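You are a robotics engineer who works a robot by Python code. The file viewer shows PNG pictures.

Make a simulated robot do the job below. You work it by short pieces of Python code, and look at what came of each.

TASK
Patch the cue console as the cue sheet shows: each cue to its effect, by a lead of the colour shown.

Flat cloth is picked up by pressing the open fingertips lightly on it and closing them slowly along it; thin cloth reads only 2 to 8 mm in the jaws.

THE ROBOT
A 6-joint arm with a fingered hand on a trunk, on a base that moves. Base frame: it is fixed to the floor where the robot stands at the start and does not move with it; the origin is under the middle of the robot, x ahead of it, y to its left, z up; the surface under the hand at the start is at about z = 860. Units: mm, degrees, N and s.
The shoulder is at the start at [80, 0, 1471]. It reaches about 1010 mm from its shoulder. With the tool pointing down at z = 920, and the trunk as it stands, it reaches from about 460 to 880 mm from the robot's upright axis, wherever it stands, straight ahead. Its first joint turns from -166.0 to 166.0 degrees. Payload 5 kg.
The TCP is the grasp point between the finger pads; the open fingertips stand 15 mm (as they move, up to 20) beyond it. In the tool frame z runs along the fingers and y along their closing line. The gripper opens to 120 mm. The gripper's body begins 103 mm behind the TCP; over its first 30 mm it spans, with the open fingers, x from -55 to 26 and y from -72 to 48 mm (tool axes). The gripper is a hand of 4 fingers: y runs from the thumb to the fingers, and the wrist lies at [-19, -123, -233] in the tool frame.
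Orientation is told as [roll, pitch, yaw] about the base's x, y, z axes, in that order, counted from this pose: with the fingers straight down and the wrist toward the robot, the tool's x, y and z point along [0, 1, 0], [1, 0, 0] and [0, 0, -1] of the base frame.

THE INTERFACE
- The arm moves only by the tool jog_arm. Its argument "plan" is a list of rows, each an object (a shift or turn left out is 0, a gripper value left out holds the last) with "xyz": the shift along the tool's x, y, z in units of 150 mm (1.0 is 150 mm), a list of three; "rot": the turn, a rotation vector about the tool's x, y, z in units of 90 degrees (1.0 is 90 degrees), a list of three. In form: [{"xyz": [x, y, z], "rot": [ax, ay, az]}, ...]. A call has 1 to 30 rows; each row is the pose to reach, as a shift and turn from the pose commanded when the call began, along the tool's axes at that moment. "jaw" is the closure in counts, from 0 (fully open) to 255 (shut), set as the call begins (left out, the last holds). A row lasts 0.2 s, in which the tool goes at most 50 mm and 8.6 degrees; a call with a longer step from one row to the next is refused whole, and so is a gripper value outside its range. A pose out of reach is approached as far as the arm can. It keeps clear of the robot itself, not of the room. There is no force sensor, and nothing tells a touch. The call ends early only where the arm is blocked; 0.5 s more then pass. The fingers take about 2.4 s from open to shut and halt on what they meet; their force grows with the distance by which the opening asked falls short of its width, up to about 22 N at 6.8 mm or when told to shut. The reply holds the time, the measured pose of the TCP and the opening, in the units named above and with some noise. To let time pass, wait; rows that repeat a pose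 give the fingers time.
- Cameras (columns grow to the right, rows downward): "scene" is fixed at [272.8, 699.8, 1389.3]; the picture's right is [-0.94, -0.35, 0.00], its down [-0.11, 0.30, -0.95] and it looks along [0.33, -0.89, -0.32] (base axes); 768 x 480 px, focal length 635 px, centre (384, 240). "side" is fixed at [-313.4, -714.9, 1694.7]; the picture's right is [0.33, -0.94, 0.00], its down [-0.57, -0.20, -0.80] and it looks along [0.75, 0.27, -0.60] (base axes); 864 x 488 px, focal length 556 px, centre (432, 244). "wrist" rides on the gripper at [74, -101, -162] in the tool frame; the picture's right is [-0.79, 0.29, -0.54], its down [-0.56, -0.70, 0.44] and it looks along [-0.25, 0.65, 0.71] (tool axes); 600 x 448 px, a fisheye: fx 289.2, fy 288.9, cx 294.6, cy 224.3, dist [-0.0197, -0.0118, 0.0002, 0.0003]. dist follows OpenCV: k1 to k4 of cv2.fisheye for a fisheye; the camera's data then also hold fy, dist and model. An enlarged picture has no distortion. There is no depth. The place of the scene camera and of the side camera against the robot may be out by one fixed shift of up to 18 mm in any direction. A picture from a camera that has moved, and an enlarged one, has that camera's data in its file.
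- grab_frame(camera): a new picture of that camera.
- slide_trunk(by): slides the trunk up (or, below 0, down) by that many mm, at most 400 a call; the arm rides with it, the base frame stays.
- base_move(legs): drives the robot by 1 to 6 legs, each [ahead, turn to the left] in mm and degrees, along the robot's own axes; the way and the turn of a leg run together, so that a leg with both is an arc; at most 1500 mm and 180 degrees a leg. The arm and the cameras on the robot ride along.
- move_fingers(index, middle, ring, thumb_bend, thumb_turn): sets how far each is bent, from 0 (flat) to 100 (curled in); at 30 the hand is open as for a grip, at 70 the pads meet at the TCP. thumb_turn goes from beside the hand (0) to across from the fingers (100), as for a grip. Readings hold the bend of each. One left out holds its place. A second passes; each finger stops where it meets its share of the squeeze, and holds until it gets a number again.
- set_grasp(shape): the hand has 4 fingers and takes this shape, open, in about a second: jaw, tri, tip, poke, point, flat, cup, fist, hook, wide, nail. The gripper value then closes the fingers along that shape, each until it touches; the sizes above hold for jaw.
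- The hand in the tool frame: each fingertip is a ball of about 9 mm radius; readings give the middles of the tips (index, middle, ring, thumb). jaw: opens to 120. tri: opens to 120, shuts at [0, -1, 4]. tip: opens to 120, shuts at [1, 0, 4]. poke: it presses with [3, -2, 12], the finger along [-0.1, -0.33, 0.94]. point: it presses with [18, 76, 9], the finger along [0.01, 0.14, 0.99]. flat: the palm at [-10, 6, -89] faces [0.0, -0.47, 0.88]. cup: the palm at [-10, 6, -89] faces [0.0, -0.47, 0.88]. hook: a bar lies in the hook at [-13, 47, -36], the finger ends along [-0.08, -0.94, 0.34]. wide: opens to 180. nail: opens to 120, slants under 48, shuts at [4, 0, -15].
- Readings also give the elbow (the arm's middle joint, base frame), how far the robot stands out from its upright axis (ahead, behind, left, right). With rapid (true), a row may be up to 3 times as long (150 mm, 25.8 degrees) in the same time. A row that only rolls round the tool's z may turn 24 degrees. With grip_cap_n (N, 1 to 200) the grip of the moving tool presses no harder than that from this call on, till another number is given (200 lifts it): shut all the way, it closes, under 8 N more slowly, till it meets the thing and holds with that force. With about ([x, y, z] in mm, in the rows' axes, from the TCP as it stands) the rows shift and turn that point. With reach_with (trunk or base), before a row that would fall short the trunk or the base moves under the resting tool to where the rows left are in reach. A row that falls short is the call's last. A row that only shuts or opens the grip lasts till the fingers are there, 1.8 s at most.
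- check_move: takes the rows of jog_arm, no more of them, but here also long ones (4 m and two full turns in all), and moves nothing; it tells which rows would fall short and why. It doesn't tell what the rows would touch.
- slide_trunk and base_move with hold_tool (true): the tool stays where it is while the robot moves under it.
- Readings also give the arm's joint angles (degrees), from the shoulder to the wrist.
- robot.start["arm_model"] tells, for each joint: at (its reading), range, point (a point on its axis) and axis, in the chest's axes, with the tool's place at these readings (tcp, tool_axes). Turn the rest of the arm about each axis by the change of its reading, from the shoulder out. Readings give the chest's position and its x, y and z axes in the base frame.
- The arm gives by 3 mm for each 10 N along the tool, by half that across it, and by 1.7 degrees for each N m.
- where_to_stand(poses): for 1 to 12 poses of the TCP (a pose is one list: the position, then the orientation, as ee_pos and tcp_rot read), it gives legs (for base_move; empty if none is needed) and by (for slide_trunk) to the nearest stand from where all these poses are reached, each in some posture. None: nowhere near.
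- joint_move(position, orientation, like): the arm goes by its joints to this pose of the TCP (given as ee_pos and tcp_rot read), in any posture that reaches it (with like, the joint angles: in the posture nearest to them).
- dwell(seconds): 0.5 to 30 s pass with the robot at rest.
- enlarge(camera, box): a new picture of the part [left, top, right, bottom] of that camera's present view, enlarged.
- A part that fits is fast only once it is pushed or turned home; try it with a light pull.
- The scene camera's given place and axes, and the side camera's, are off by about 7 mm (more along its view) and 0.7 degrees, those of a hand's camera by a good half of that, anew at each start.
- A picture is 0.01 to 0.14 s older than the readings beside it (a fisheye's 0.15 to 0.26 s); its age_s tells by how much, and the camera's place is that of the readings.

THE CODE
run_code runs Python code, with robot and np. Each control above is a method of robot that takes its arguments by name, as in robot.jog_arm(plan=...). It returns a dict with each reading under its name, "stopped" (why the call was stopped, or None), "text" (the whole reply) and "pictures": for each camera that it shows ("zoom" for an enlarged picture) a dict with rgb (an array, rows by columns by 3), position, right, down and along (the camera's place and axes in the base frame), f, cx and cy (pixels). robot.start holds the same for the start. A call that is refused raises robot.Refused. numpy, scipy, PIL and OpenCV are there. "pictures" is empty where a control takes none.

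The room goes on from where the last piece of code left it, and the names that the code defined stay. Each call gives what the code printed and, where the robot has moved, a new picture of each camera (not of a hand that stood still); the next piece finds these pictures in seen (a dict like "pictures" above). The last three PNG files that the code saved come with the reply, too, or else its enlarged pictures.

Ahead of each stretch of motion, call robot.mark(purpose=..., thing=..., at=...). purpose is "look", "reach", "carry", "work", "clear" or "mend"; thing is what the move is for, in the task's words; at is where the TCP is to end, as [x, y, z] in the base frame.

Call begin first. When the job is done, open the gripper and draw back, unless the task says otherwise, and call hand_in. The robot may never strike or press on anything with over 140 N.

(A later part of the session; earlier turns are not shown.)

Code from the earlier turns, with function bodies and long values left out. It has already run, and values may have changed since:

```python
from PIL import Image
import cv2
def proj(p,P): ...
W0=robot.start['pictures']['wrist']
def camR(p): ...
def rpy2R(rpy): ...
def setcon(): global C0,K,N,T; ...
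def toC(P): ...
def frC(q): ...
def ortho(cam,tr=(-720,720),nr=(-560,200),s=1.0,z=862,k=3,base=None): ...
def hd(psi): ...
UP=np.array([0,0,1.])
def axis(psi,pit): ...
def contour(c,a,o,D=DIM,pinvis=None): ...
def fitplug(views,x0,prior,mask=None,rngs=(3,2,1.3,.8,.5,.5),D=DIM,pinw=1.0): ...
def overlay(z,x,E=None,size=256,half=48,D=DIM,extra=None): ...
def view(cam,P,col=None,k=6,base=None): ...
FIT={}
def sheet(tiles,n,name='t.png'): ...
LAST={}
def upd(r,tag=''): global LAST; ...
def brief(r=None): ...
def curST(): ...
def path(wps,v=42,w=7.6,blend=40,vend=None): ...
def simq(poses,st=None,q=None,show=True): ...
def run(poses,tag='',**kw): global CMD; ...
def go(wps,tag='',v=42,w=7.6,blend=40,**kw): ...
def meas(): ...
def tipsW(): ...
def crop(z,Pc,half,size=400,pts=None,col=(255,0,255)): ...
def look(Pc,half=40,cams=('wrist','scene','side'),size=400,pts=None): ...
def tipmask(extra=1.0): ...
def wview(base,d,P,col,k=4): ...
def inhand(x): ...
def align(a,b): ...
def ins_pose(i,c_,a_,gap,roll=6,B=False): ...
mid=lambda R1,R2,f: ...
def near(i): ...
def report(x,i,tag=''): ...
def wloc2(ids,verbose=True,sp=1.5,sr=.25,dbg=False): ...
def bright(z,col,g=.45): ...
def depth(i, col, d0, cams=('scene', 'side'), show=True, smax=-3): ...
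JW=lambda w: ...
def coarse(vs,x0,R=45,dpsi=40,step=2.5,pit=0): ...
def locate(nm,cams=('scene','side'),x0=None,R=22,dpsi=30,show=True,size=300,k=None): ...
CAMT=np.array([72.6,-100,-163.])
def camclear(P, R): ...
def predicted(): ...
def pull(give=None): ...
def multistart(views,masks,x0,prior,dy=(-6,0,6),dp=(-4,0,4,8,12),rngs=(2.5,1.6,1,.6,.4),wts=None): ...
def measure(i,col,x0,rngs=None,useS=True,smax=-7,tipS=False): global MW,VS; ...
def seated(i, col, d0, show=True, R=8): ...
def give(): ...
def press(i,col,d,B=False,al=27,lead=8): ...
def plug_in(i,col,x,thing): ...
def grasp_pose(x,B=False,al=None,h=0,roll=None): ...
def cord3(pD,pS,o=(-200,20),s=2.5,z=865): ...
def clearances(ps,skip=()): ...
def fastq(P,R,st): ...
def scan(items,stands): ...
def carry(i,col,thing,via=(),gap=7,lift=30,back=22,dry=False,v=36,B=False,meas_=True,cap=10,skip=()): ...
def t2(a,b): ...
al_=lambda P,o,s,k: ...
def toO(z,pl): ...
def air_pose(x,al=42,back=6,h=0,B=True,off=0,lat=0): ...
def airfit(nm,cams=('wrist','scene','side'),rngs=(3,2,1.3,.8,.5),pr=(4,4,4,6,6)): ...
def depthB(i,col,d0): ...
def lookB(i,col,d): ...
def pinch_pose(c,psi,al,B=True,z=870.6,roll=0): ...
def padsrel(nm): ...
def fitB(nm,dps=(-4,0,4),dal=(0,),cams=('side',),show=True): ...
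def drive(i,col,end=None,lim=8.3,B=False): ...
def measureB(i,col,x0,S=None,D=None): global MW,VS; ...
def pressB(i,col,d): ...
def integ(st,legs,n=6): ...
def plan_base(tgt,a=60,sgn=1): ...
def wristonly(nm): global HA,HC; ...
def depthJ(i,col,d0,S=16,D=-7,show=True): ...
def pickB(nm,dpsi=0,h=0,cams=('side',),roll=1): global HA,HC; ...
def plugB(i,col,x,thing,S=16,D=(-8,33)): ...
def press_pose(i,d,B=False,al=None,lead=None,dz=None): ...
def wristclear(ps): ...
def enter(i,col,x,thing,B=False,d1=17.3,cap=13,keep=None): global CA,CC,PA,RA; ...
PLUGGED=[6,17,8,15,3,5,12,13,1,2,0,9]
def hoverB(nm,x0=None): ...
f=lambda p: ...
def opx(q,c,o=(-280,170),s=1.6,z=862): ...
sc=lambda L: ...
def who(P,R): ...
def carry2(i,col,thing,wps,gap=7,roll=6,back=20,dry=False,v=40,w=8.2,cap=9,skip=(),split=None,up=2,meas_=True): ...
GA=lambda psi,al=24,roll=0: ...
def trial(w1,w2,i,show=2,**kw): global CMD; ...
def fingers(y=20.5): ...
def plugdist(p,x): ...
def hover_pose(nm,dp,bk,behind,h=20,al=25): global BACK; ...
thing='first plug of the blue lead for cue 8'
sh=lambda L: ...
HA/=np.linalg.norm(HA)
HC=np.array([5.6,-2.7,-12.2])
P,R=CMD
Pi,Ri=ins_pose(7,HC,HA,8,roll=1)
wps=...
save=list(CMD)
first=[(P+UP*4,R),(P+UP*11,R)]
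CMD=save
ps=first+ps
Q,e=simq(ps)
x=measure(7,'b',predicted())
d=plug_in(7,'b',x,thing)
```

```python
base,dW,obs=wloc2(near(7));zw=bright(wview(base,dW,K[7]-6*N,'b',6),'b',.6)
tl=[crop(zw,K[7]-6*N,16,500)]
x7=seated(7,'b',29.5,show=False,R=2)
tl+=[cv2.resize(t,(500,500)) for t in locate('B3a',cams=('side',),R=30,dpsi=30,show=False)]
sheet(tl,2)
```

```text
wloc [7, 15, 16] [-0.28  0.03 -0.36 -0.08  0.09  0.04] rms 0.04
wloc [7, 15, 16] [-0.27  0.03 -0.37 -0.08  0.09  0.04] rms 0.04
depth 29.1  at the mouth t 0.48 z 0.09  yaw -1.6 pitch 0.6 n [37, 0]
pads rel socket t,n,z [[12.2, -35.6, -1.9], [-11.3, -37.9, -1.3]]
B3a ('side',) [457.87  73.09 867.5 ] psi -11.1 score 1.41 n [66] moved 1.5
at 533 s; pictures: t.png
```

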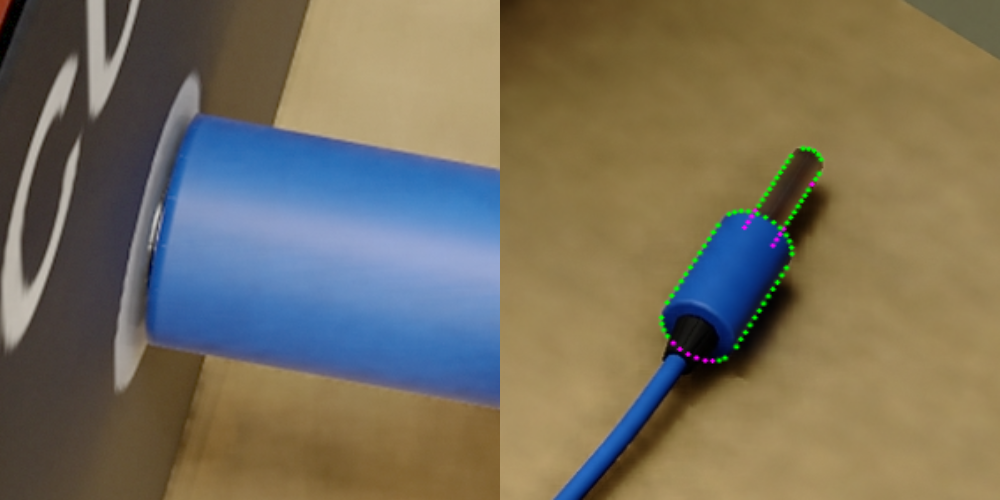

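```python
P,R=CMD;run([(P+N*1.7,R),(P+N*3.3,R)],'push');upd(robot.dwell(seconds=0.5));print(give())
x7=seated(7,'b',29.5,show=False,R=2)
base,dW,obs=wloc2(near(7));zw=bright(wview(base,dW,K[7]-6*N,'b',6),'b',.6)
sheet([crop(zw,K[7]-6*N,16,500)],1)
```

```text
t=533.7 stop=None C=[231.9 -30.  886.6] w=4.8 q=[5.4, 22.7, 0.0, 85.8, -42.0, -91.1, 104.7] chest=[-25.8, -195.0, 1372.6] err(C)=[ 0.5 -6.7 -1.5] rot=[-0.05  0.1   0.1 ]
   tips [[5.2, 10.9, -15.4], [-10.9, -4.3, -64.4], [-33.0, -6.3, -73.9], [-0.7, -11.8, -18.4]] bend [75.0, 98.0, 100.0, 48.0, 100.0]
6.6039965583575215
wloc [7, 15, 16] [-0.43 -0.4   0.45 -0.    0.01 -0.08] rms 0.05
depth 29.8  at the mouth t 1.40 z -1.62  yaw -2.3 pitch 1.6 n [28, 0]
pads rel socket t,n,z [[14.1, -33.5, -2.6], [-9.3, -36.8, -2.7]]
wloc [7, 15, 16] [-0.43 -0.41  0.46 -0.    0.01 -0.08] rms 0.05
at 534 s; pictures: scene, wrist, side, t.png
```

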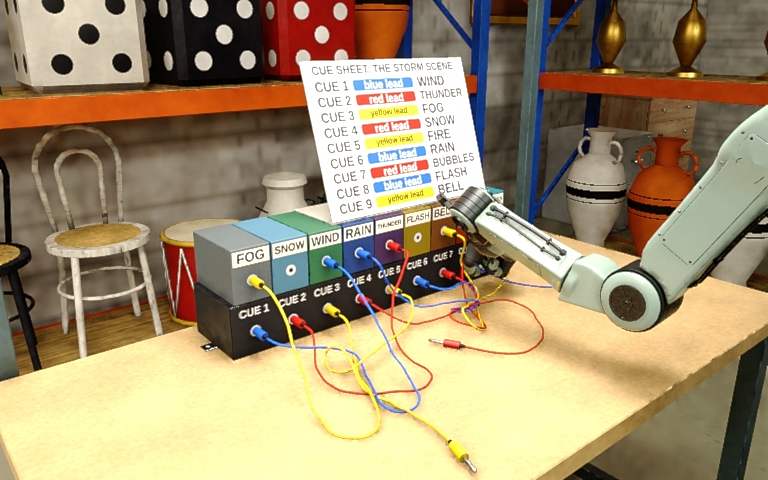

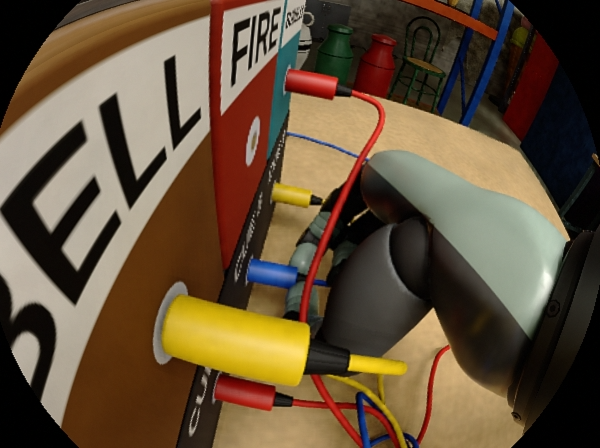

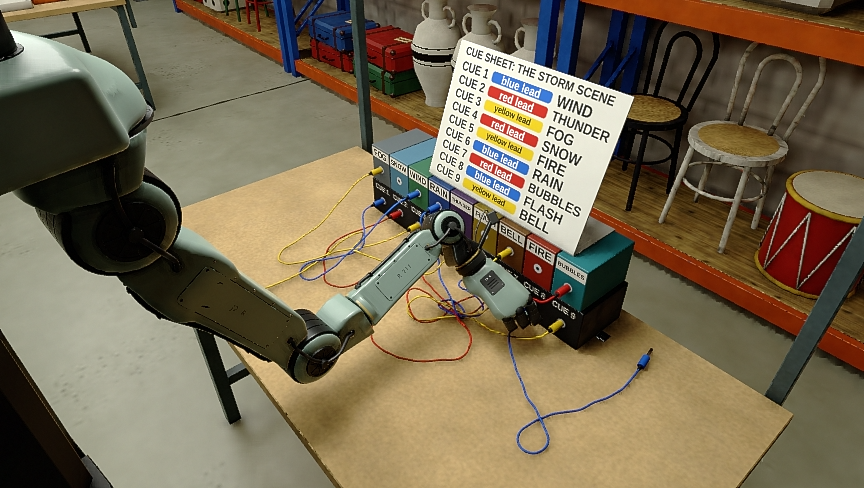

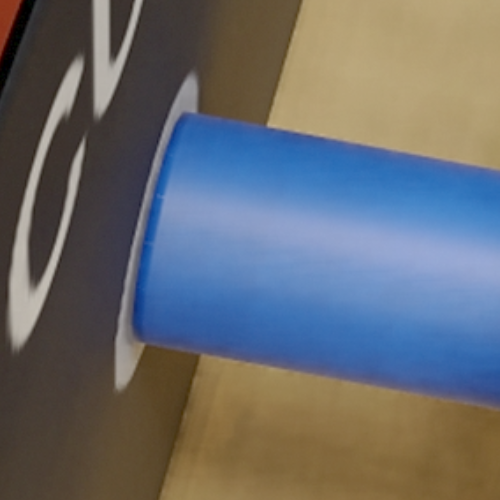

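```python
pull();PLUGGED.append(7)
F=fingers(22)
for al in(27,24,21,18):
    for ro in(0,3,5,7):
        s=''
        for dp in(-10,-15,-20):
            x=FIT['B3a'].copy();x[3]+=dp;P,R=grasp_pose(x,al=al,roll=ro)
            s+=' dp%d cam %.0f'%(dp,min(camclear(P+UP*h,R)[0] for h in(0,25)))
        b=(P+F[:,:3]@R.T)[:,2]-F[:,3];q=fastq(P,R,curST())
        print(al,ro,s,' bottoms idx %.1f dip %.1f th %.1f thk %.1f ring %.1f'%(b[0],b[20:22].min(),b[10],b[22:24].min(),b[24]),'q3',None if q is None else round(q[3]))
```

```text
t=535.2 stop=None C=[230.4 -34.2 886.5] w=1.7 q=[5.2, 22.0, 0.0, 87.3, -41.9, -91.6, 104.3] chest=[-22.8, -196.2, 1373.1] err(C)=[-1.   0.2 -1.6] rot=[0.17 0.2  0.1 ]
   tips [[4.3, 9.8, -13.6], [-11.0, -3.1, -66.2], [-33.1, -6.1, -75.9], [1.0, -12.4, -16.6]] bend [75.0, 99.0, 100.0, 50.0, 100.0]
27 0  dp-10 cam 0 dp-15 cam 0 dp-20 cam 3  bottoms idx 860.7 dip 861.5 th 861.6 thk 858.3 ring 857.6 q3 52
27 3  dp-10 cam 1 dp-15 cam 6 dp-20 cam 11  bottoms idx 859.5 dip 859.1 th 862.7 thk 860.7 ring 855.7 q3 50
27 5  dp-10 cam 7 dp-15 cam 11 dp-20 cam 16  bottoms idx 858.7 dip 857.5 th 863.5 thk 862.3 ring 854.5 q3 48
27 7  dp-10 cam 14 dp-15 cam 18 dp-20 cam 22  bottoms idx 858.0 dip 856.0 th 864.2 thk 863.9 ring 853.2 q3 46
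24 0  dp-10 cam 0 dp-15 cam 0 dp-20 cam 0  bottoms idx 860.6 dip 861.6 th 861.6 thk 858.5 ring 859.8 q3 51
24 3  dp-10 cam 0 dp-15 cam 2 dp-20 cam 6  bottoms idx 859.5 dip 859.2 th 862.7 thk 860.9 ring 857.9 q3 49
24 5  dp-10 cam 4 dp-15 cam 7 dp-20 cam 12  bottoms idx 858.7 dip 857.7 th 863.5 thk 862.5 ring 856.6 q3 47
24 7  dp-10 cam 10 dp-15 cam 14 dp-20 cam 18  bottoms idx 857.9 dip 856.1 th 864.2 thk 864.1 ring 855.3 q3 45
21 0  dp-10 cam 0 dp-15 cam 0 dp-20 cam 0  bottoms idx 860.6 dip 861.7 th 861.6 thk 858.6 ring 861.9 q3 50
21 3  dp-10 cam 0 dp-15 cam 0 dp-20 cam 2  bottoms idx 859.4 dip 859.3 th 862.8 thk 861.0 ring 860.0 q3 47
21 5  dp-10 cam 0 dp-15 cam 3 dp-20 cam 7  bottoms idx 858.7 dip 857.8 th 863.5 thk 862.6 ring 858.7 q3 45
21 7  dp-10 cam 7 dp-15 cam 9 dp-20 cam 13  bottoms idx 857.9 dip 856.2 th 864.3 thk 864.2 ring 857.5 q3 43
18 0  dp-10 cam 0 dp-15 cam 0 dp-20 cam 0  bottoms idx 860.6 dip 861.8 th 861.7 thk 858.8 ring 864.0 q3 48
18 3  dp-10 cam 0 dp-15 cam 0 dp-20 cam 0  bottoms idx 859.4 dip 859.5 th 862.8 thk 861.2 ring 862.1 q3 46
18 5  dp-10 cam 0 dp-15 cam 0 dp-20 cam 2  bottoms idx 858.6 dip 857.9 th 863.6 thk 862.8 ring 860.8 q3 44
18 7  dp-10 cam 3 dp-15 cam 5 dp-20 cam 8  bottoms idx 857.9 dip 856.3 th 864.3 thk 864.4 ring 859.6 q3 41
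at 535 s; pictures: scene, wrist, side
```

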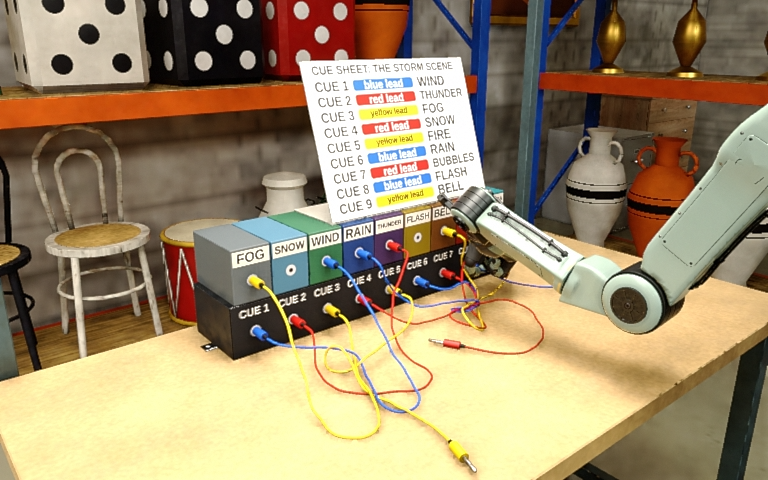

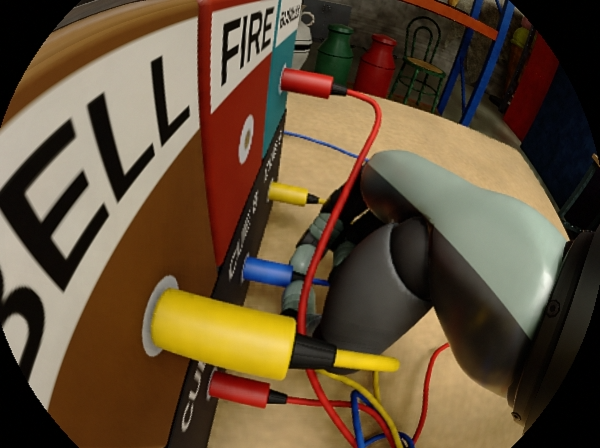

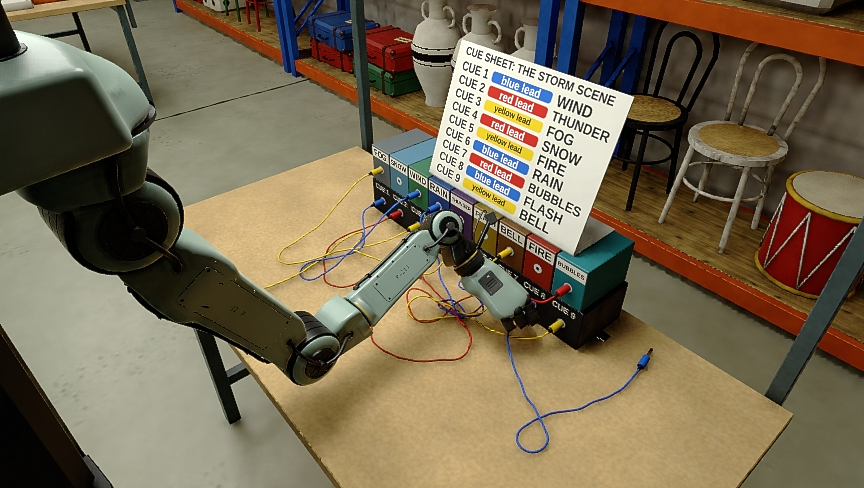

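```python
def cubepts(P,R):
    cb=camR(W0);Rc=rpy2R([0,.1,0]).T@cb
    return P+np.array([CAMT+Rc@[a,b,c] for a in(-12,12) for b in(-12,12) for c in(-4,-30)])@R.T
cp_=cubepts(*meas());tl=[]
for cm in('scene','side'):
    z=view(cm,cp_.mean(0),k=6);im=z['rgb'].copy()
    for u,v in proj(z,cp_): cv2.circle(im,(int(u),int(v)),3,(0,255,0),-1)
    z=dict(z);z['rgb']=im;tl.append(crop(z,cp_.mean(0),45,500))
pts=frC([[345,n,h] for n in(0,75,150) for h in(953,1058)])
z=view('side',frC([345,60,1000]),k=4);im=z['rgb'].copy()
for u,v in proj(z,pts): cv2.circle(im,(int(u),int(v)),3,(0,255,0),-1)
z=dict(z);z['rgb']=im;tl.append(crop(z,frC([345,60,1000]),110,500))
sheet(tl,3)
```

```text
at 535 s; pictures: t.png
```

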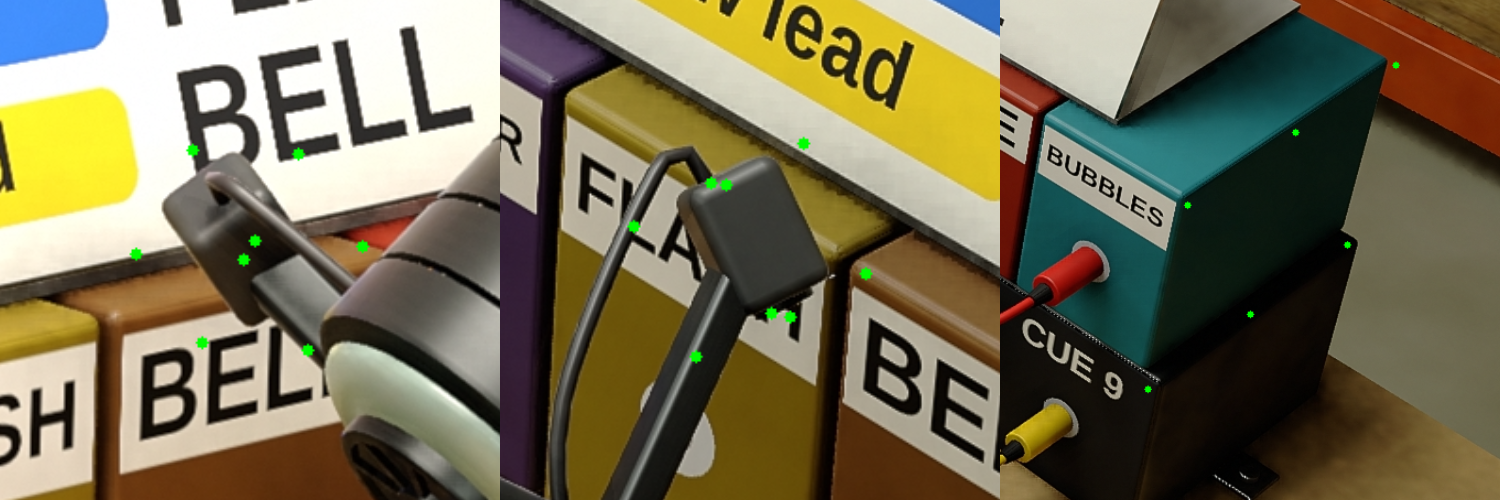

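```python
thing='second plug of the blue lead for FLASH'
def gp3(h=0,off=3):
    x=FIT['B3a'].copy();x[3]-=18;P,R=grasp_pose(x,al=26,roll=2.5,h=h);return P+off*np.cross(hd(x[3]),UP),R
P,R=CMD;Ph,Rh=gp3(20,5)
wp=[(P+UP*26-N*26,R),(frC([270,-150,950]),mid(R,Rh,.15)),(frC([480,-110,945]),mid(R,Rh,.85)),(Ph+UP*22-14*N+5*T,Rh),(Ph,Rh)]
ps=[(P,R)]+path(wp,v=44,blend=40);Q,e=simq(ps+[gp3()]);clearances(ps[2:]+[gp3()],(7,));print(len(ps),wristclear(ps),[camclear(*p)[0] for p in ps[-7:]])
assert e<1
robot.mark(purpose='reach',thing=thing,at=FIT['B3a'][:3].round().tolist())
r=run(ps,'reach',jaw=JW(31));upd(robot.dwell(seconds=0.5))
tl=locate('B3a',('wrist',),R=8,dpsi=12,size=450,show=False)
o,t2_=depth(7,'b',29,show=False);sheet(tl+t2_,3)
```

```text
rows 16 maxerr 0.0 qmin [  6.   9.  49. -42. -98.  41.] qmax [ 45.  42. 118.  -0. -49. 104.] maxstep 12 elbow [ 142. -557.  977.]
hand-console 62 (row 0) hand-plugs 40 (row 0) cam 8 / 91
15 116 [np.float64(159.5), np.float64(140.0), np.float64(102.3), np.float64(64.7), np.float64(35.8), np.float64(26.6), np.float64(17.3)]
t=539.3 stop=None C=[463.2  75.  874.1] w=31.7 q=[36.7, 41.4, 0.0, 52.9, -2.4, -52.5, 44.7] chest=[-22.9, -196.5, 1373.1] err(C)=[ 1.   0.1 -0.8] rot=[0.17 0.1  0.1 ]
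   tips [[4.5, 25.5, -14.4], [-11.1, -4.3, -56.3], [-32.7, -7.3, -65.1], [3.8, -26.2, -16.4]] bend [71.0, 93.0, 95.0, 48.0, 100.0]
B3a ('wrist',) [457.38  71.83 867.5 ] psi -11.0 score 0.88 n [60] moved 1.4
scene depth 29.6 tilt [-0.14 -1.81] n 18 33
side depth 17.0 tilt [0. 0.] n 0 0
at 540 s; pictures: scene, wrist, side, t.png
```

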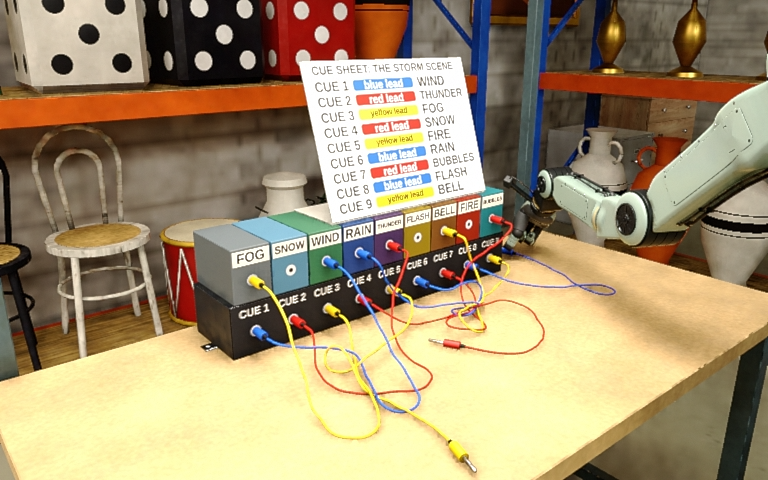

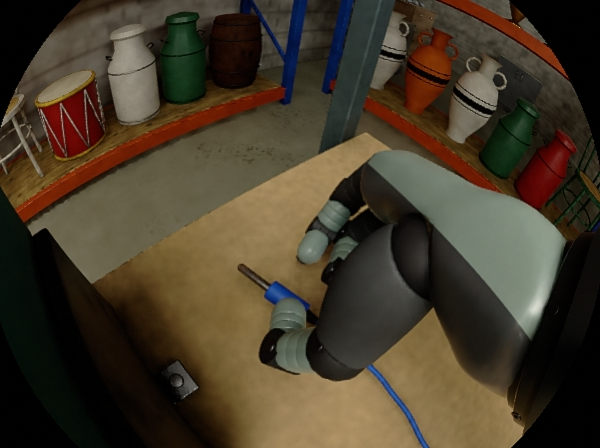

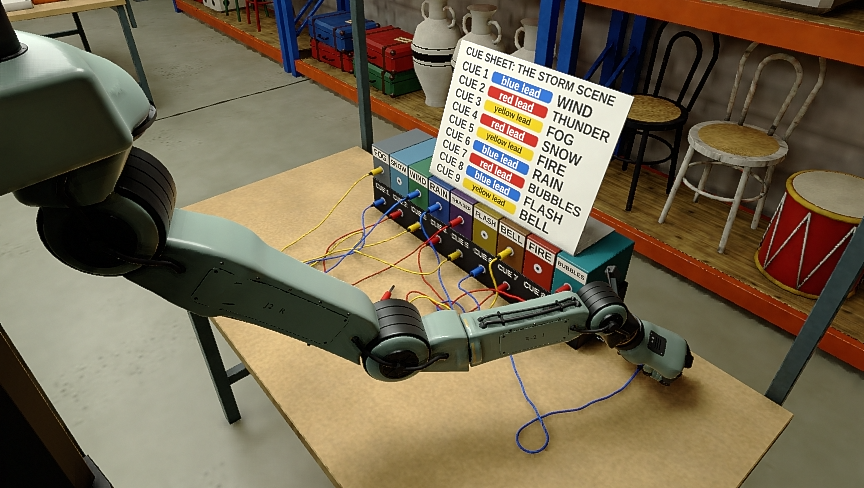

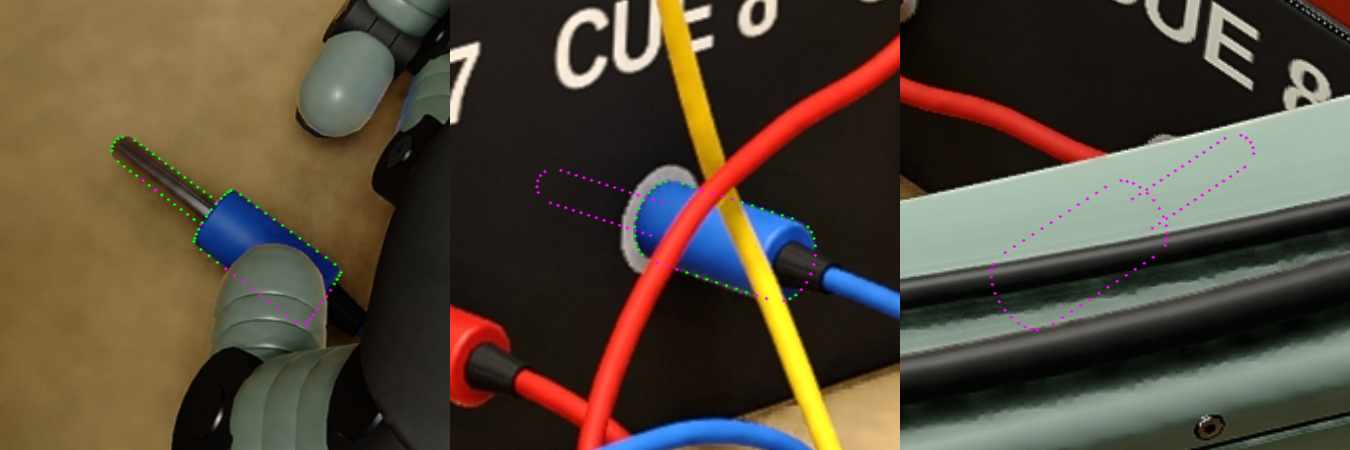

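```python
Pg,Rg=gp3(0.6,3.5);e=meas()[0]-CMD[0];e[2]=0;print(camclear(Pg,Rg))
go([(Pg-.6*e,Rg)],'down',v=13);tw=tipsW();a=hd(FIT['B3a'][3]);l=np.cross(a,UP)
print([np.round([(t-FIT['B3a'][:3])@a,(t-FIT['B3a'][:3])@l,t[2]],1).tolist() for t in tw[[0,3]]]);tl=[]
if max(tw[0][2],tw[3][2])<875:
    r=run([tuple(CMD)],'close',jaw=255,grip_cap_n=6)
    if LAST['gripper_width']>12: brief(upd(robot.dwell(seconds=0.5)))
    x0=FIT['B3a'].copy();x0[3]-=10;x0[:3]+=3*l
    b=robot.grab_frame(camera='wrist')['pictures']['wrist'];z=view('wrist',x0[:3]+14*hd(x0[3]),'b',k=4,base=b)
    xc=coarse([z],x0,7,14,1.5)[0];x,E=fitplug([z],xc,[5,5,.02,6,.3],rngs=(3,2.5,2,1.3,.8,.5),mask=tipmask())
    HC,HA=inhand(x);print('in hand',HC,HA,'n',E[0][2].sum(),toC(x[:3]),x[3:]);FIT['B3a']=x
    tl+=[overlay(z,x,E[0],450,45)]
sheet(tl+look(FIT['B3a'][:3],50,cams=('scene',),size=450),2)
```

```text
(np.float64(8.3), 99)
rows 4 maxerr 0.0 qmin [ 37.  41.  50.  -3. -52.  45.] qmax [ 37.  41.  52.  -3. -49.  45.] maxstep 1 elbow [ 268. -393. 1092.]
t=540.8 stop=None C=[460.4  75.  854.9] w=31.8 q=[36.4, 41.2, 0.0, 50.1, -2.7, -49.4, 45.2] chest=[-23.0, -196.5, 1373.1] err(C)=[ 0.4  2.  -0.6] rot=[ 0.19  0.29 -0.16]
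   tips [[2.8, 24.3, -15.0], [-11.1, -4.3, -56.3], [-32.7, -7.3, -65.1], [3.8, -26.2, -16.4]] bend [71.0, 93.0, 95.0, 48.0, 100.0]
[[6.4, 28.5, 868.5], [-9.1, -19.4, 872.5]]
t=542.5 stop=None C=[460.1  73.3 854.8] w=11.8 q=[36.5, 41.1, 0.0, 50.1, -2.7, -49.4, 45.2] chest=[-23.2, -196.3, 1373.1] err(C)=[ 0.1  0.3 -0.7] rot=[ 0.19  0.19 -0.16]
   tips [[4.8, 13.0, -15.4], [-11.8, -4.9, -62.8], [-33.0, -8.2, -71.3], [3.4, -18.3, -17.5]] bend [74.0, 97.0, 98.0, 48.0, 100.0]
in hand [  5.18  -1.26 -11.55] [0.88 0.21 0.42] n 57 [459.71  72.57 867.5 ] [-16.81   0.13]
at 543 s; pictures: scene, wrist, side, t.png
```

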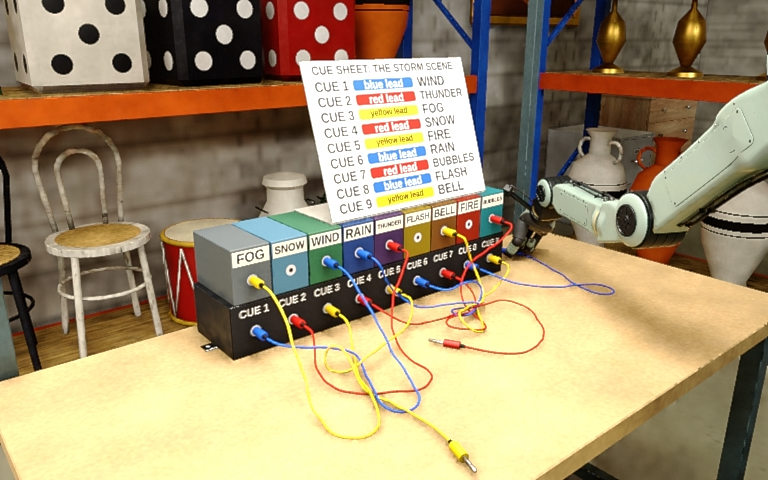

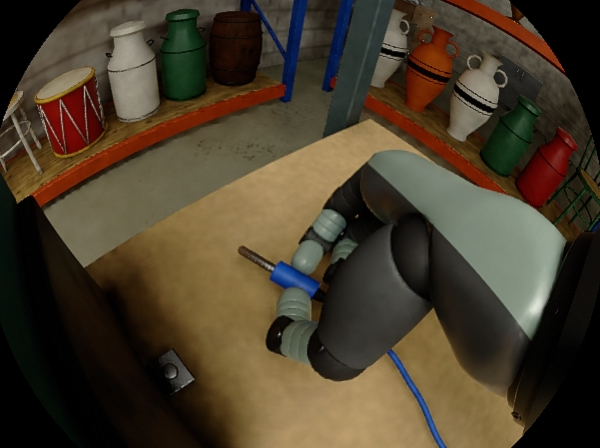

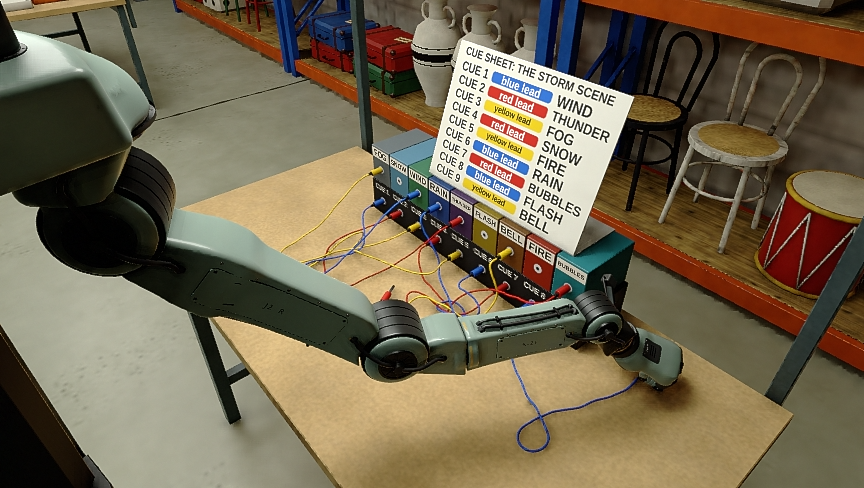

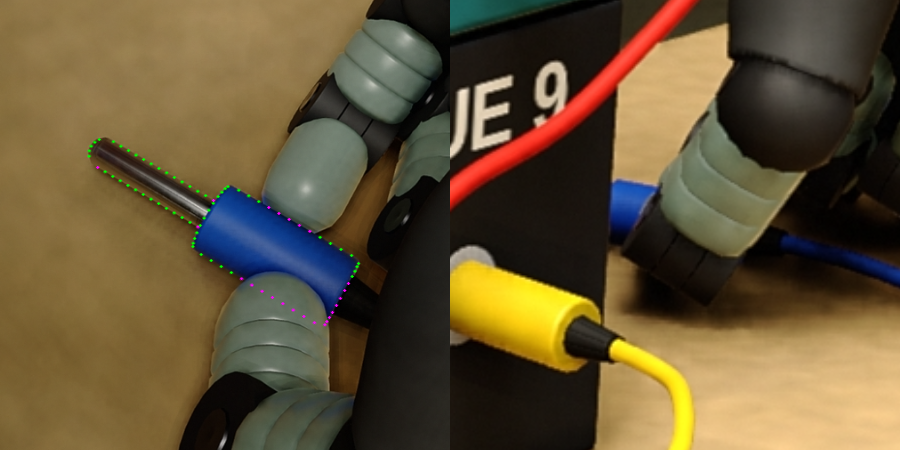

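```python
HA=np.array([.903,.01,.43]);HA/=np.linalg.norm(HA);HC=np.array([5.2,-2.0,-11.6])
for ro in(1,3,6):
    p=ins_pose(14,HC,HA,-17,roll=ro);print(ro,who(*p),camclear(*p),fastq(*p,curST()).round(),fastq(*ins_pose(14,HC,HA,30,roll=ro),curST()).round())
for d in(15,33):
    p=press_pose(14,d);print(who(*p),camclear(*p),fastq(*p,curST()))
```

```text
1 [(2.0, 15, 2), (11.9, 13, 11), (84.0, 5, 0)] (np.float64(106.8), np.float64(74.1)) [  -9.   30.    0.   93.  -44. -106.   98.] [ -10.   24.    0.  102.  -46. -110.   96.]
3 [(-0.4, 15, 2), (12.3, 13, 11), (83.2, 5, 0)] (np.float64(110.4), np.float64(75.1)) [  -8.   30.    0.   94.  -42. -107.   98.] [ -10.   24.    0.  103.  -44. -111.   96.]
6 [(-3.9, 15, 2), (13.0, 13, 11), (81.5, 6, 1)] (np.float64(115.5), np.float64(76.4)) [  -7.   30.    0.   95.  -39. -107.   99.] [  -8.   24.    0.  104.  -40. -111.   97.]
[(14.7, 13, 11), (19.7, 15, 2), (79.4, 4, 11)] (np.float64(104.1), np.float64(87.9)) [ -10.97   28.81    0.     93.04  -48.79 -111.03  105.73]
[(5.3, 15, 2), (12.2, 13, 11), (78.6, 4, 11)] (np.float64(98.8), np.float64(69.9)) [ -10.3    30.99    0.     89.2   -48.13 -109.49  106.64]
at 543 s; pictures: none, as the robot has not moved
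```

```python
P,R=CMD;Pi,Ri=ins_pose(14,HC,HA,8,roll=1)
wps=[(P+UP*28-N*8+T*5,R),(frC([478,-70,960]),mid(R,Ri,.15)),(frC([340,-165,1000]),GA(-12,30,2)),(frC([105,-135,1000]),GA(-2,31,2))]
save=list(CMD);first=[(P+UP*4+T*.5,R),(P+UP*11+T*1.5,R)];CMD=[first[-1][0],R]
ps,Q=carry2(14,'b',thing,wps,gap=8,roll=1,back=24,up=2,v=42,dry=True);CMD=save
ps=first+ps;print(len(ps),wristclear(ps),[camclear(*p)[0] for p in ps[:8]])
Q,e=simq(ps);assert e<1 and Q[:,5].min()>-113.5
robot.mark(purpose='carry',thing=thing,at=Pi.round().tolist())
r=run(ps,'carry',jaw=255,grip_cap_n=9);upd(robot.dwell(seconds=0.5))
assert LAST['gripper_width']>3.5
x=measure(14,'b',predicted())
```

```text
rows 21 maxerr 0.0 qmin [ -11.    8.   57.  -49. -111.   42.] qmax [ 43.  40. 129.  -1. -55. 107.] maxstep 11 elbow [ 146. -566.  975.]
hand-console 20 (row 18) hand-plugs 2 (row 18) cam 23 / 70
20 114 [np.float64(8.4), np.float64(10.9), np.float64(22.7), np.float64(34.3), np.float64(65.1), np.float64(101.6), np.float64(137.2), np.float64(159.7)]
rows 20 maxerr 0.0 qmin [ -10.    8.   51.  -46. -110.   42.] qmax [ 43.  41. 129.  -1. -50.  97.] maxstep 11 elbow [ 146. -566.  975.]
t=547.0 stop=None C=[ 77.6 -53.2 987. ] w=6.1 q=[-9.8, 26.9, 0.0, 98.3, -44.9, -108.5, 96.9] chest=[-22.6, -196.5, 1373.1] err(C)=[-0.4 -0.5 -0.7] rot=[ 0.   -0.18 -0.24]
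   tips [[5.4, 11.2, -14.3], [-11.4, -3.0, -69.1], [-33.0, -5.1, -77.3], [2.8, -16.7, -16.7]] bend [74.0, 100.0, 100.0, 48.0, 100.0]
wloc [5, 6, 13, 14, 15, 16] [-0.14  0.17 -0.52 -0.09  0.05 -0.09] rms 0.33
w 44 tip-socket t,n,z [-1.74 -6.3   1.37] yaw -2.0 pitch 8.6
w 44 tip-socket t,n,z [-1.75 -6.29  1.42] yaw -2.0 pitch 8.5
w 41 tip-socket t,n,z [-0.34 -5.99 -1.13] yaw 0.1 pitch 4.8
w+s 47+10 tip-socket t,n,z [-1.58 -6.04  1.17] yaw -0.7 pitch 6.5
used tip-socket t,n,z [-1.63 -6.12  1.24] yaw -1.1 pitch 7.2
at 548 s; pictures: scene, wrist, side, t.png
```

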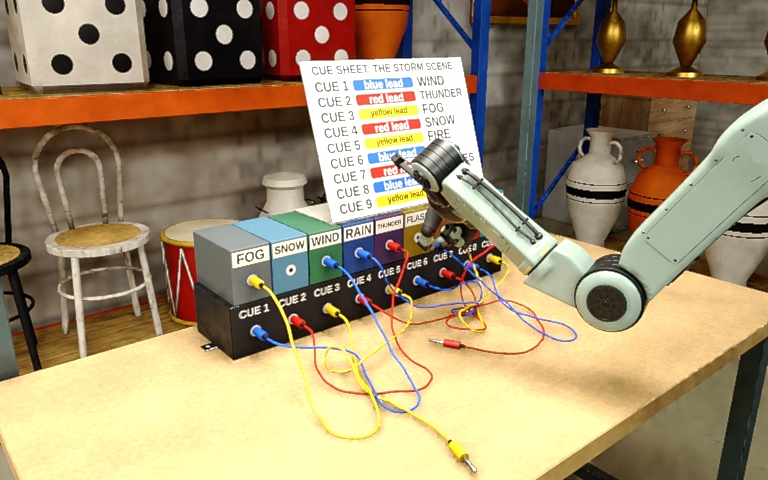

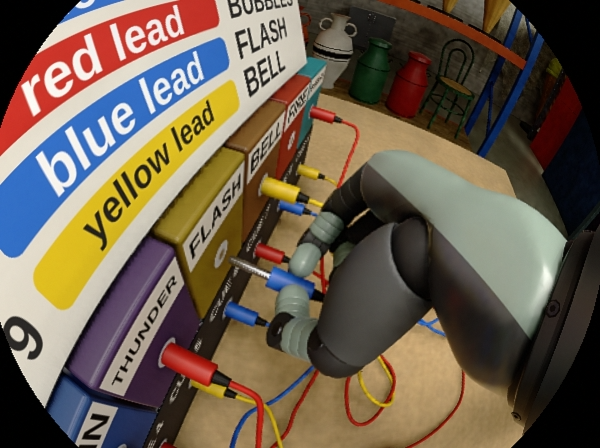

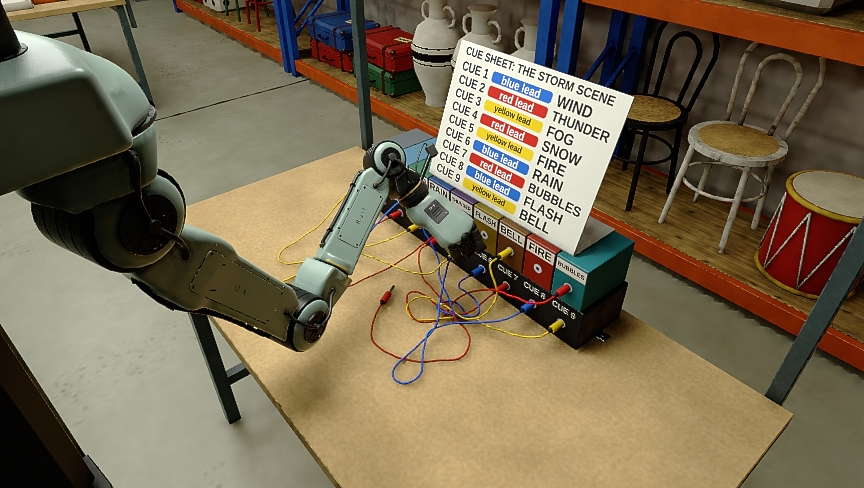

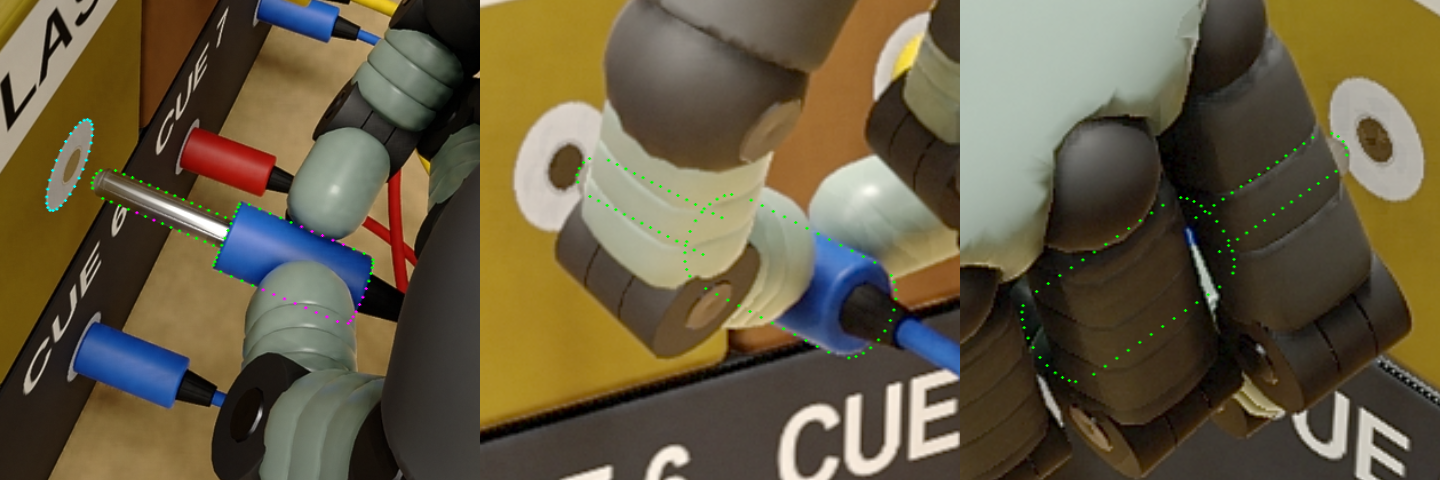

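```python
zw,zs,zd=VS;tm=tipmask()
ms=[lambda P,o,s,k:tm(P,o)&((P-K[14])@N<-.3),lambda P,o,s,k:(s<-7),lambda P,o,s,k:s>44]
def showtip(x,i,half=9):
    tl=[];a=axis(*x[3:])
    for z in VS:
        tl.append(crop(z,x[:3]+43*a,half,420,contour(x[:3],a,z['position'])[0],(0,255,0)))
    return tl
out=multistart([zw,zs,zd],ms,x,(2,2,2,5,5),dy=(-1.5,0,1.5),dp=(-3,-1.5,0,1.5),rngs=(1.4,1,.6,.4))
for o in out[:6]: report(o[1],14,'joint %.0f'%o[0])
x1=out[0][1]
sheet(showtip(x1,14)+[crop(z,x1[:3]-5*N,22,420,contour(x1[:3],axis(*x1[3:]),z['position'])[0],(0,255,0)) for z in VS],3)
```

```text
joint 60 tip-socket t,n,z [-1.37 -6.04  0.83] yaw -0.4 pitch 6.1
joint 60 tip-socket t,n,z [-1.36 -6.04  0.81] yaw -0.4 pitch 6.0
joint 59 tip-socket t,n,z [-1.37 -6.04  0.83] yaw -0.4 pitch 6.1
joint 59 tip-socket t,n,z [-1.35 -6.04  0.79] yaw -0.4 pitch 6.0
joint 59 tip-socket t,n,z [-1.36 -6.03  0.81] yaw -0.5 pitch 6.1
joint 59 tip-socket t,n,z [-1.38 -6.04  0.82] yaw -0.5 pitch 6.0
at 548 s; pictures: t.png
```

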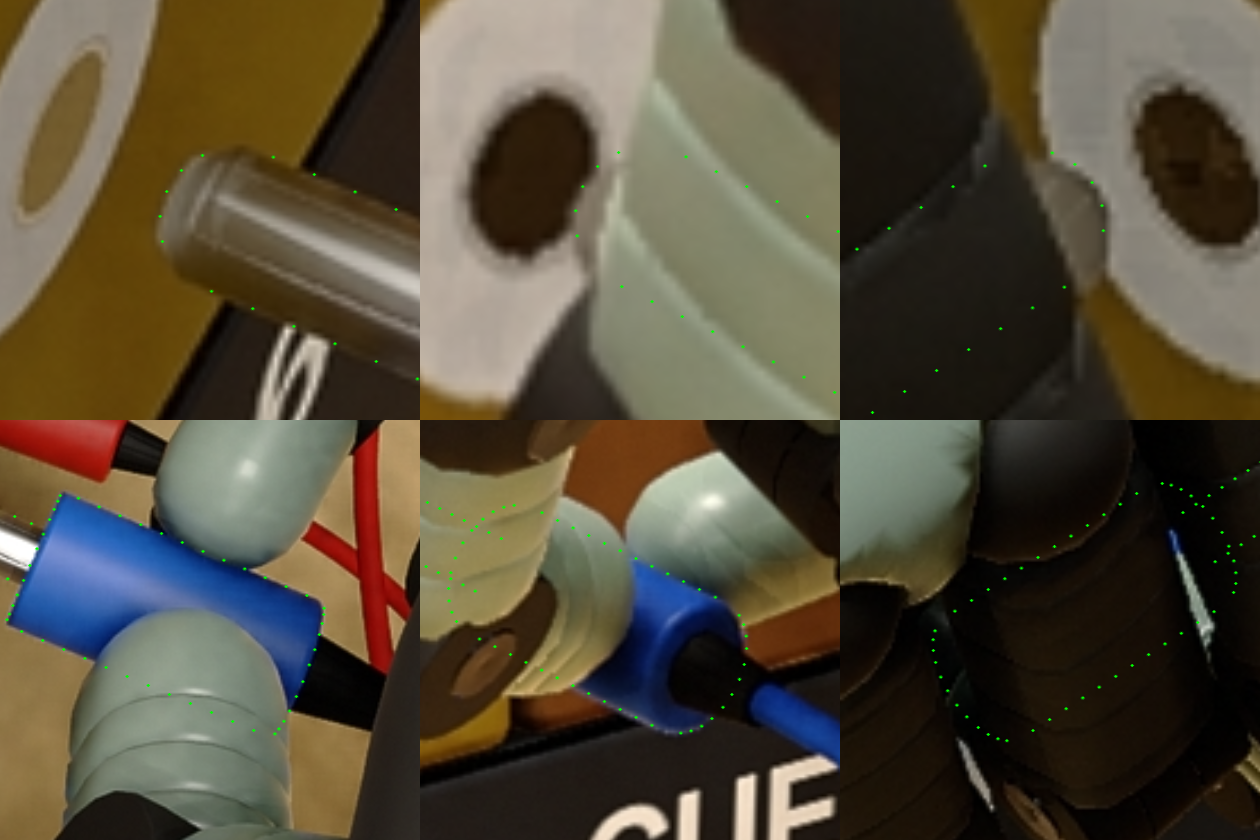

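```python
x=x1.copy();x[2]-=.2
a=axis(*x[3:]);RA_=align(a,axis(0,1.5))@CMD[1];print(fastq(CMD[0]+2*N,RA_,curST()))
d,ang,t=enter(14,'b',x,thing,False,keep=1.5);d=d+.7-max(0,give());print('depth about %.1f give %.1f ang %.1f'%(d,give(),ang));tl=[cv2.resize(t,(450,450))]
if d>12.8 and ang<6:
    d=press(14,'b',d);tl+=seated(14,'b',d,show=False,R=4)[3];print(d,give())
else: print('NOT PRESSED');tl+=look(K[14]-30*N,45,cams=('scene','side'),size=450)
sheet(tl,3)
```

```text
[  -8.84   29.83    0.     94.85  -44.31 -111.66   94.61]
clear at feed (np.float64(23.1), np.float64(6.3))
t=549.6 stop=None C=[ 78.  -37.1 990.6] w=6.0 q=[-8.5, 31.7, 0.0, 92.3, -43.8, -110.8, 94.8] chest=[-23.2, -196.1, 1373.1] err(C)=[-1.  -0.  -1.6] rot=[ 0.29 -0.   -0.02]
   tips [[5.4, 11.2, -14.3], [-10.8, -3.6, -66.5], [-33.8, -6.4, -74.6], [2.8, -16.7, -16.7]] bend [74.0, 99.0, 100.0, 48.0, 100.0]
slip -0.7 (fit -0.5) ang 0.8 n 36
t=551.2 stop=None C=[ 80.8 -31.5 992.7] w=5.9 q=[-8.3, 32.4, 0.0, 90.9, -43.5, -110.2, 95.1] chest=[-23.3, -196.0, 1373.1] err(C)=[ 1.8 -1.2  0.5] rot=[ 0.29 -0.   -0.02]
   tips [[5.4, 11.2, -14.3], [-11.0, -2.6, -68.7], [-33.3, -5.4, -76.9], [2.8, -16.7, -16.7]] bend [74.0, 100.0, 100.0, 48.0, 100.0]
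slip -0.9 (fit -0.8) ang 1.6 n 41
depth about 15.2 give 1.2 ang 0.1
t=553.6 stop=None C=[ 79.  -52.4 981.7] w=16.6 q=[-11.2, 28.7, 0.0, 93.1, -48.7, -111.1, 105.6] chest=[-22.9, -196.2, 1373.1] err(C)=[ 0.4  0.5 -0.9] rot=[ 0.04  0.   -0.08]
   tips [[4.0, 16.6, -15.0], [-10.6, -4.9, -55.7], [-33.5, -8.1, -66.2], [3.6, -17.5, -16.8]] bend [73.0, 93.0, 95.0, 48.0, 100.0]
t=554.9 stop=None C=[ 79.1 -52.1 981.4] w=2.5 q=[-11.2, 28.8, 0.0, 93.1, -48.6, -111.1, 105.6] chest=[-22.7, -196.2, 1373.1] err(C)=[ 0.5  0.8 -1.2] rot=[ 0.04 -0.1  -0.08]
   tips [[4.7, 9.4, -14.7], [-10.5, -5.3, -60.1], [-32.3, -7.5, -68.8], [3.5, -12.6, -17.4]] bend [75.0, 95.0, 97.0, 49.0, 100.0]
t=555.9 stop=None C=[ 78.6 -47.6 982.3] w=2.2 q=[-10.9, 29.7, 0.0, 91.4, -48.4, -110.5, 106.1] chest=[-23.7, -197.6, 1373.4] err(C)=[ 0.2 -3.5 -1. ] rot=[-0.09 -0.1  -0.03]
   tips [[5.9, 9.3, -15.0], [-11.5, -4.5, -64.8], [-33.0, -6.8, -73.0], [2.2, -12.7, -17.4]] bend [75.0, 98.0, 99.0, 49.0, 100.0]
t=556.9 stop=None C=[ 79.6 -39.7 983.1] w=2.1 q=[-10.7, 30.5, 0.0, 89.8, -48.3, -110.0, 106.8] chest=[-23.8, -197.3, 1373.4] err(C)=[ 1.1 -4.3 -0.1] rot=[-0.14  0.    0.28]
   tips [[5.9, 9.3, -15.0], [-11.5, -4.5, -64.8], [-33.0, -6.8, -73.0], [1.0, -11.5, -16.5]] bend [75.0, 98.0, 100.0, 49.0, 100.0]
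t=557.8 stop=None C=[ 79.  -32.7 982.1] w=2.4 q=[-10.5, 31.5, 0.0, 87.8, -48.0, -109.2, 107.4] chest=[-26.2, -195.5, 1372.7] err(C)=[ 1.  -6.1 -0.6] rot=[-0.19  0.    0.37]
   tips [[5.9, 9.3, -15.0], [-11.5, -4.5, -64.8], [-33.0, -6.8, -73.0], [1.0, -11.5, -16.5]] bend [75.0, 98.0, 100.0, 49.0, 100.0]
wloc [13, 14] [-0.54 -0.27 -1.22  0.02 -0.06  0.01] rms 0.06
depth 30.0  at the mouth t 0.69 z -0.41  yaw -2.1 pitch 2.0 n [28, 0]
pads rel socket t,n,z [[11.1, -34.8, -1.2], [-10.3, -36.7, -2.1]]
29.5 6.0004230662715
at 558 s; pictures: scene, wrist, side, t.png
```

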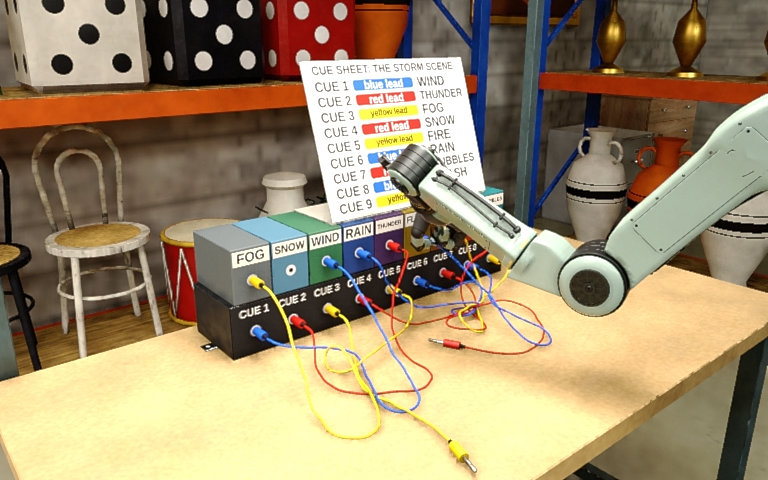

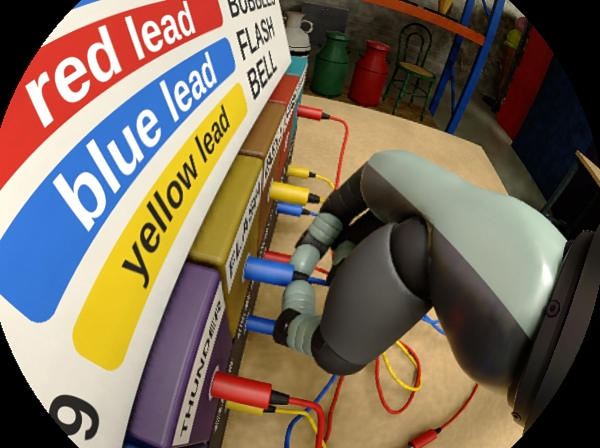

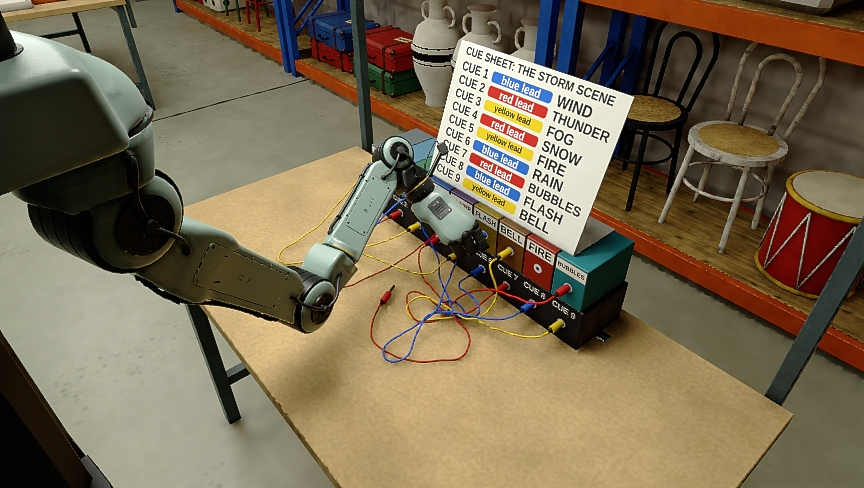

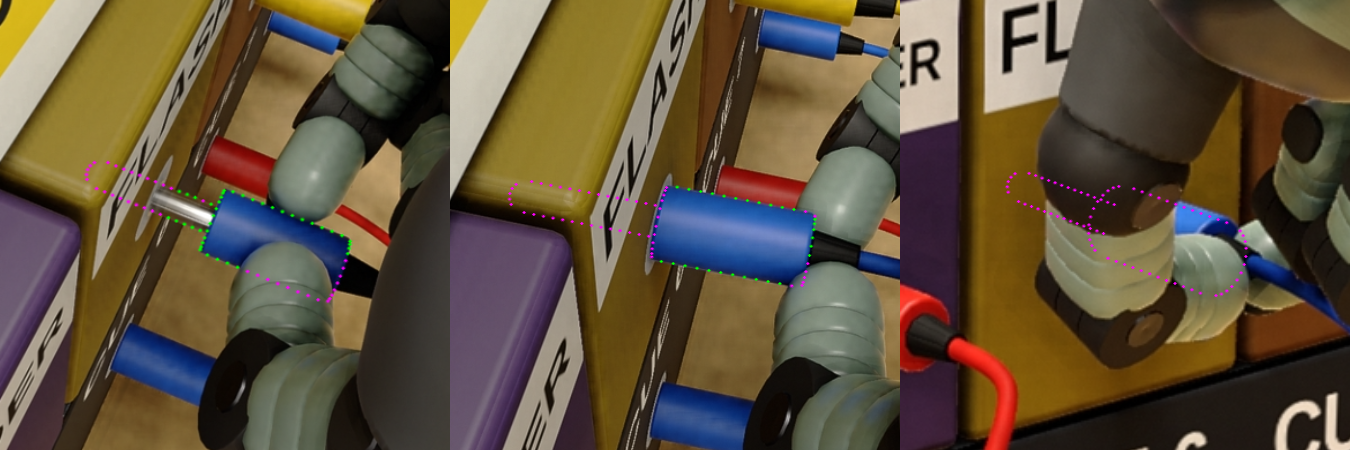

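```python
pull();PLUGGED.append(14)
a=ortho('scene',tr=(-400,340),nr=(-500,60),s=2.2,k=6);Image.fromarray(a).save('o.png')
b=ortho('side',tr=(-400,340),nr=(-500,60),s=2.2,k=6);Image.fromarray(b).save('o2.png')
```

```text
t=559.6 stop=None C=[ 79.3 -36.8 981.3] w=1.1 q=[-10.7, 30.8, 0.0, 89.4, -48.2, -109.8, 106.8] chest=[-22.7, -197.1, 1372.6] err(C)=[ 1.3  0.3 -1.4] rot=[-0.09 -0.1  -0.03]
   tips [[4.6, 9.0, -13.5], [-11.5, -4.5, -64.8], [-33.0, -6.5, -73.9], [3.8, -12.5, -17.3]] bend [75.0, 98.0, 100.0, 49.0, 100.0]
at 560 s; pictures: scene, wrist, side, o.png, o2.png
```

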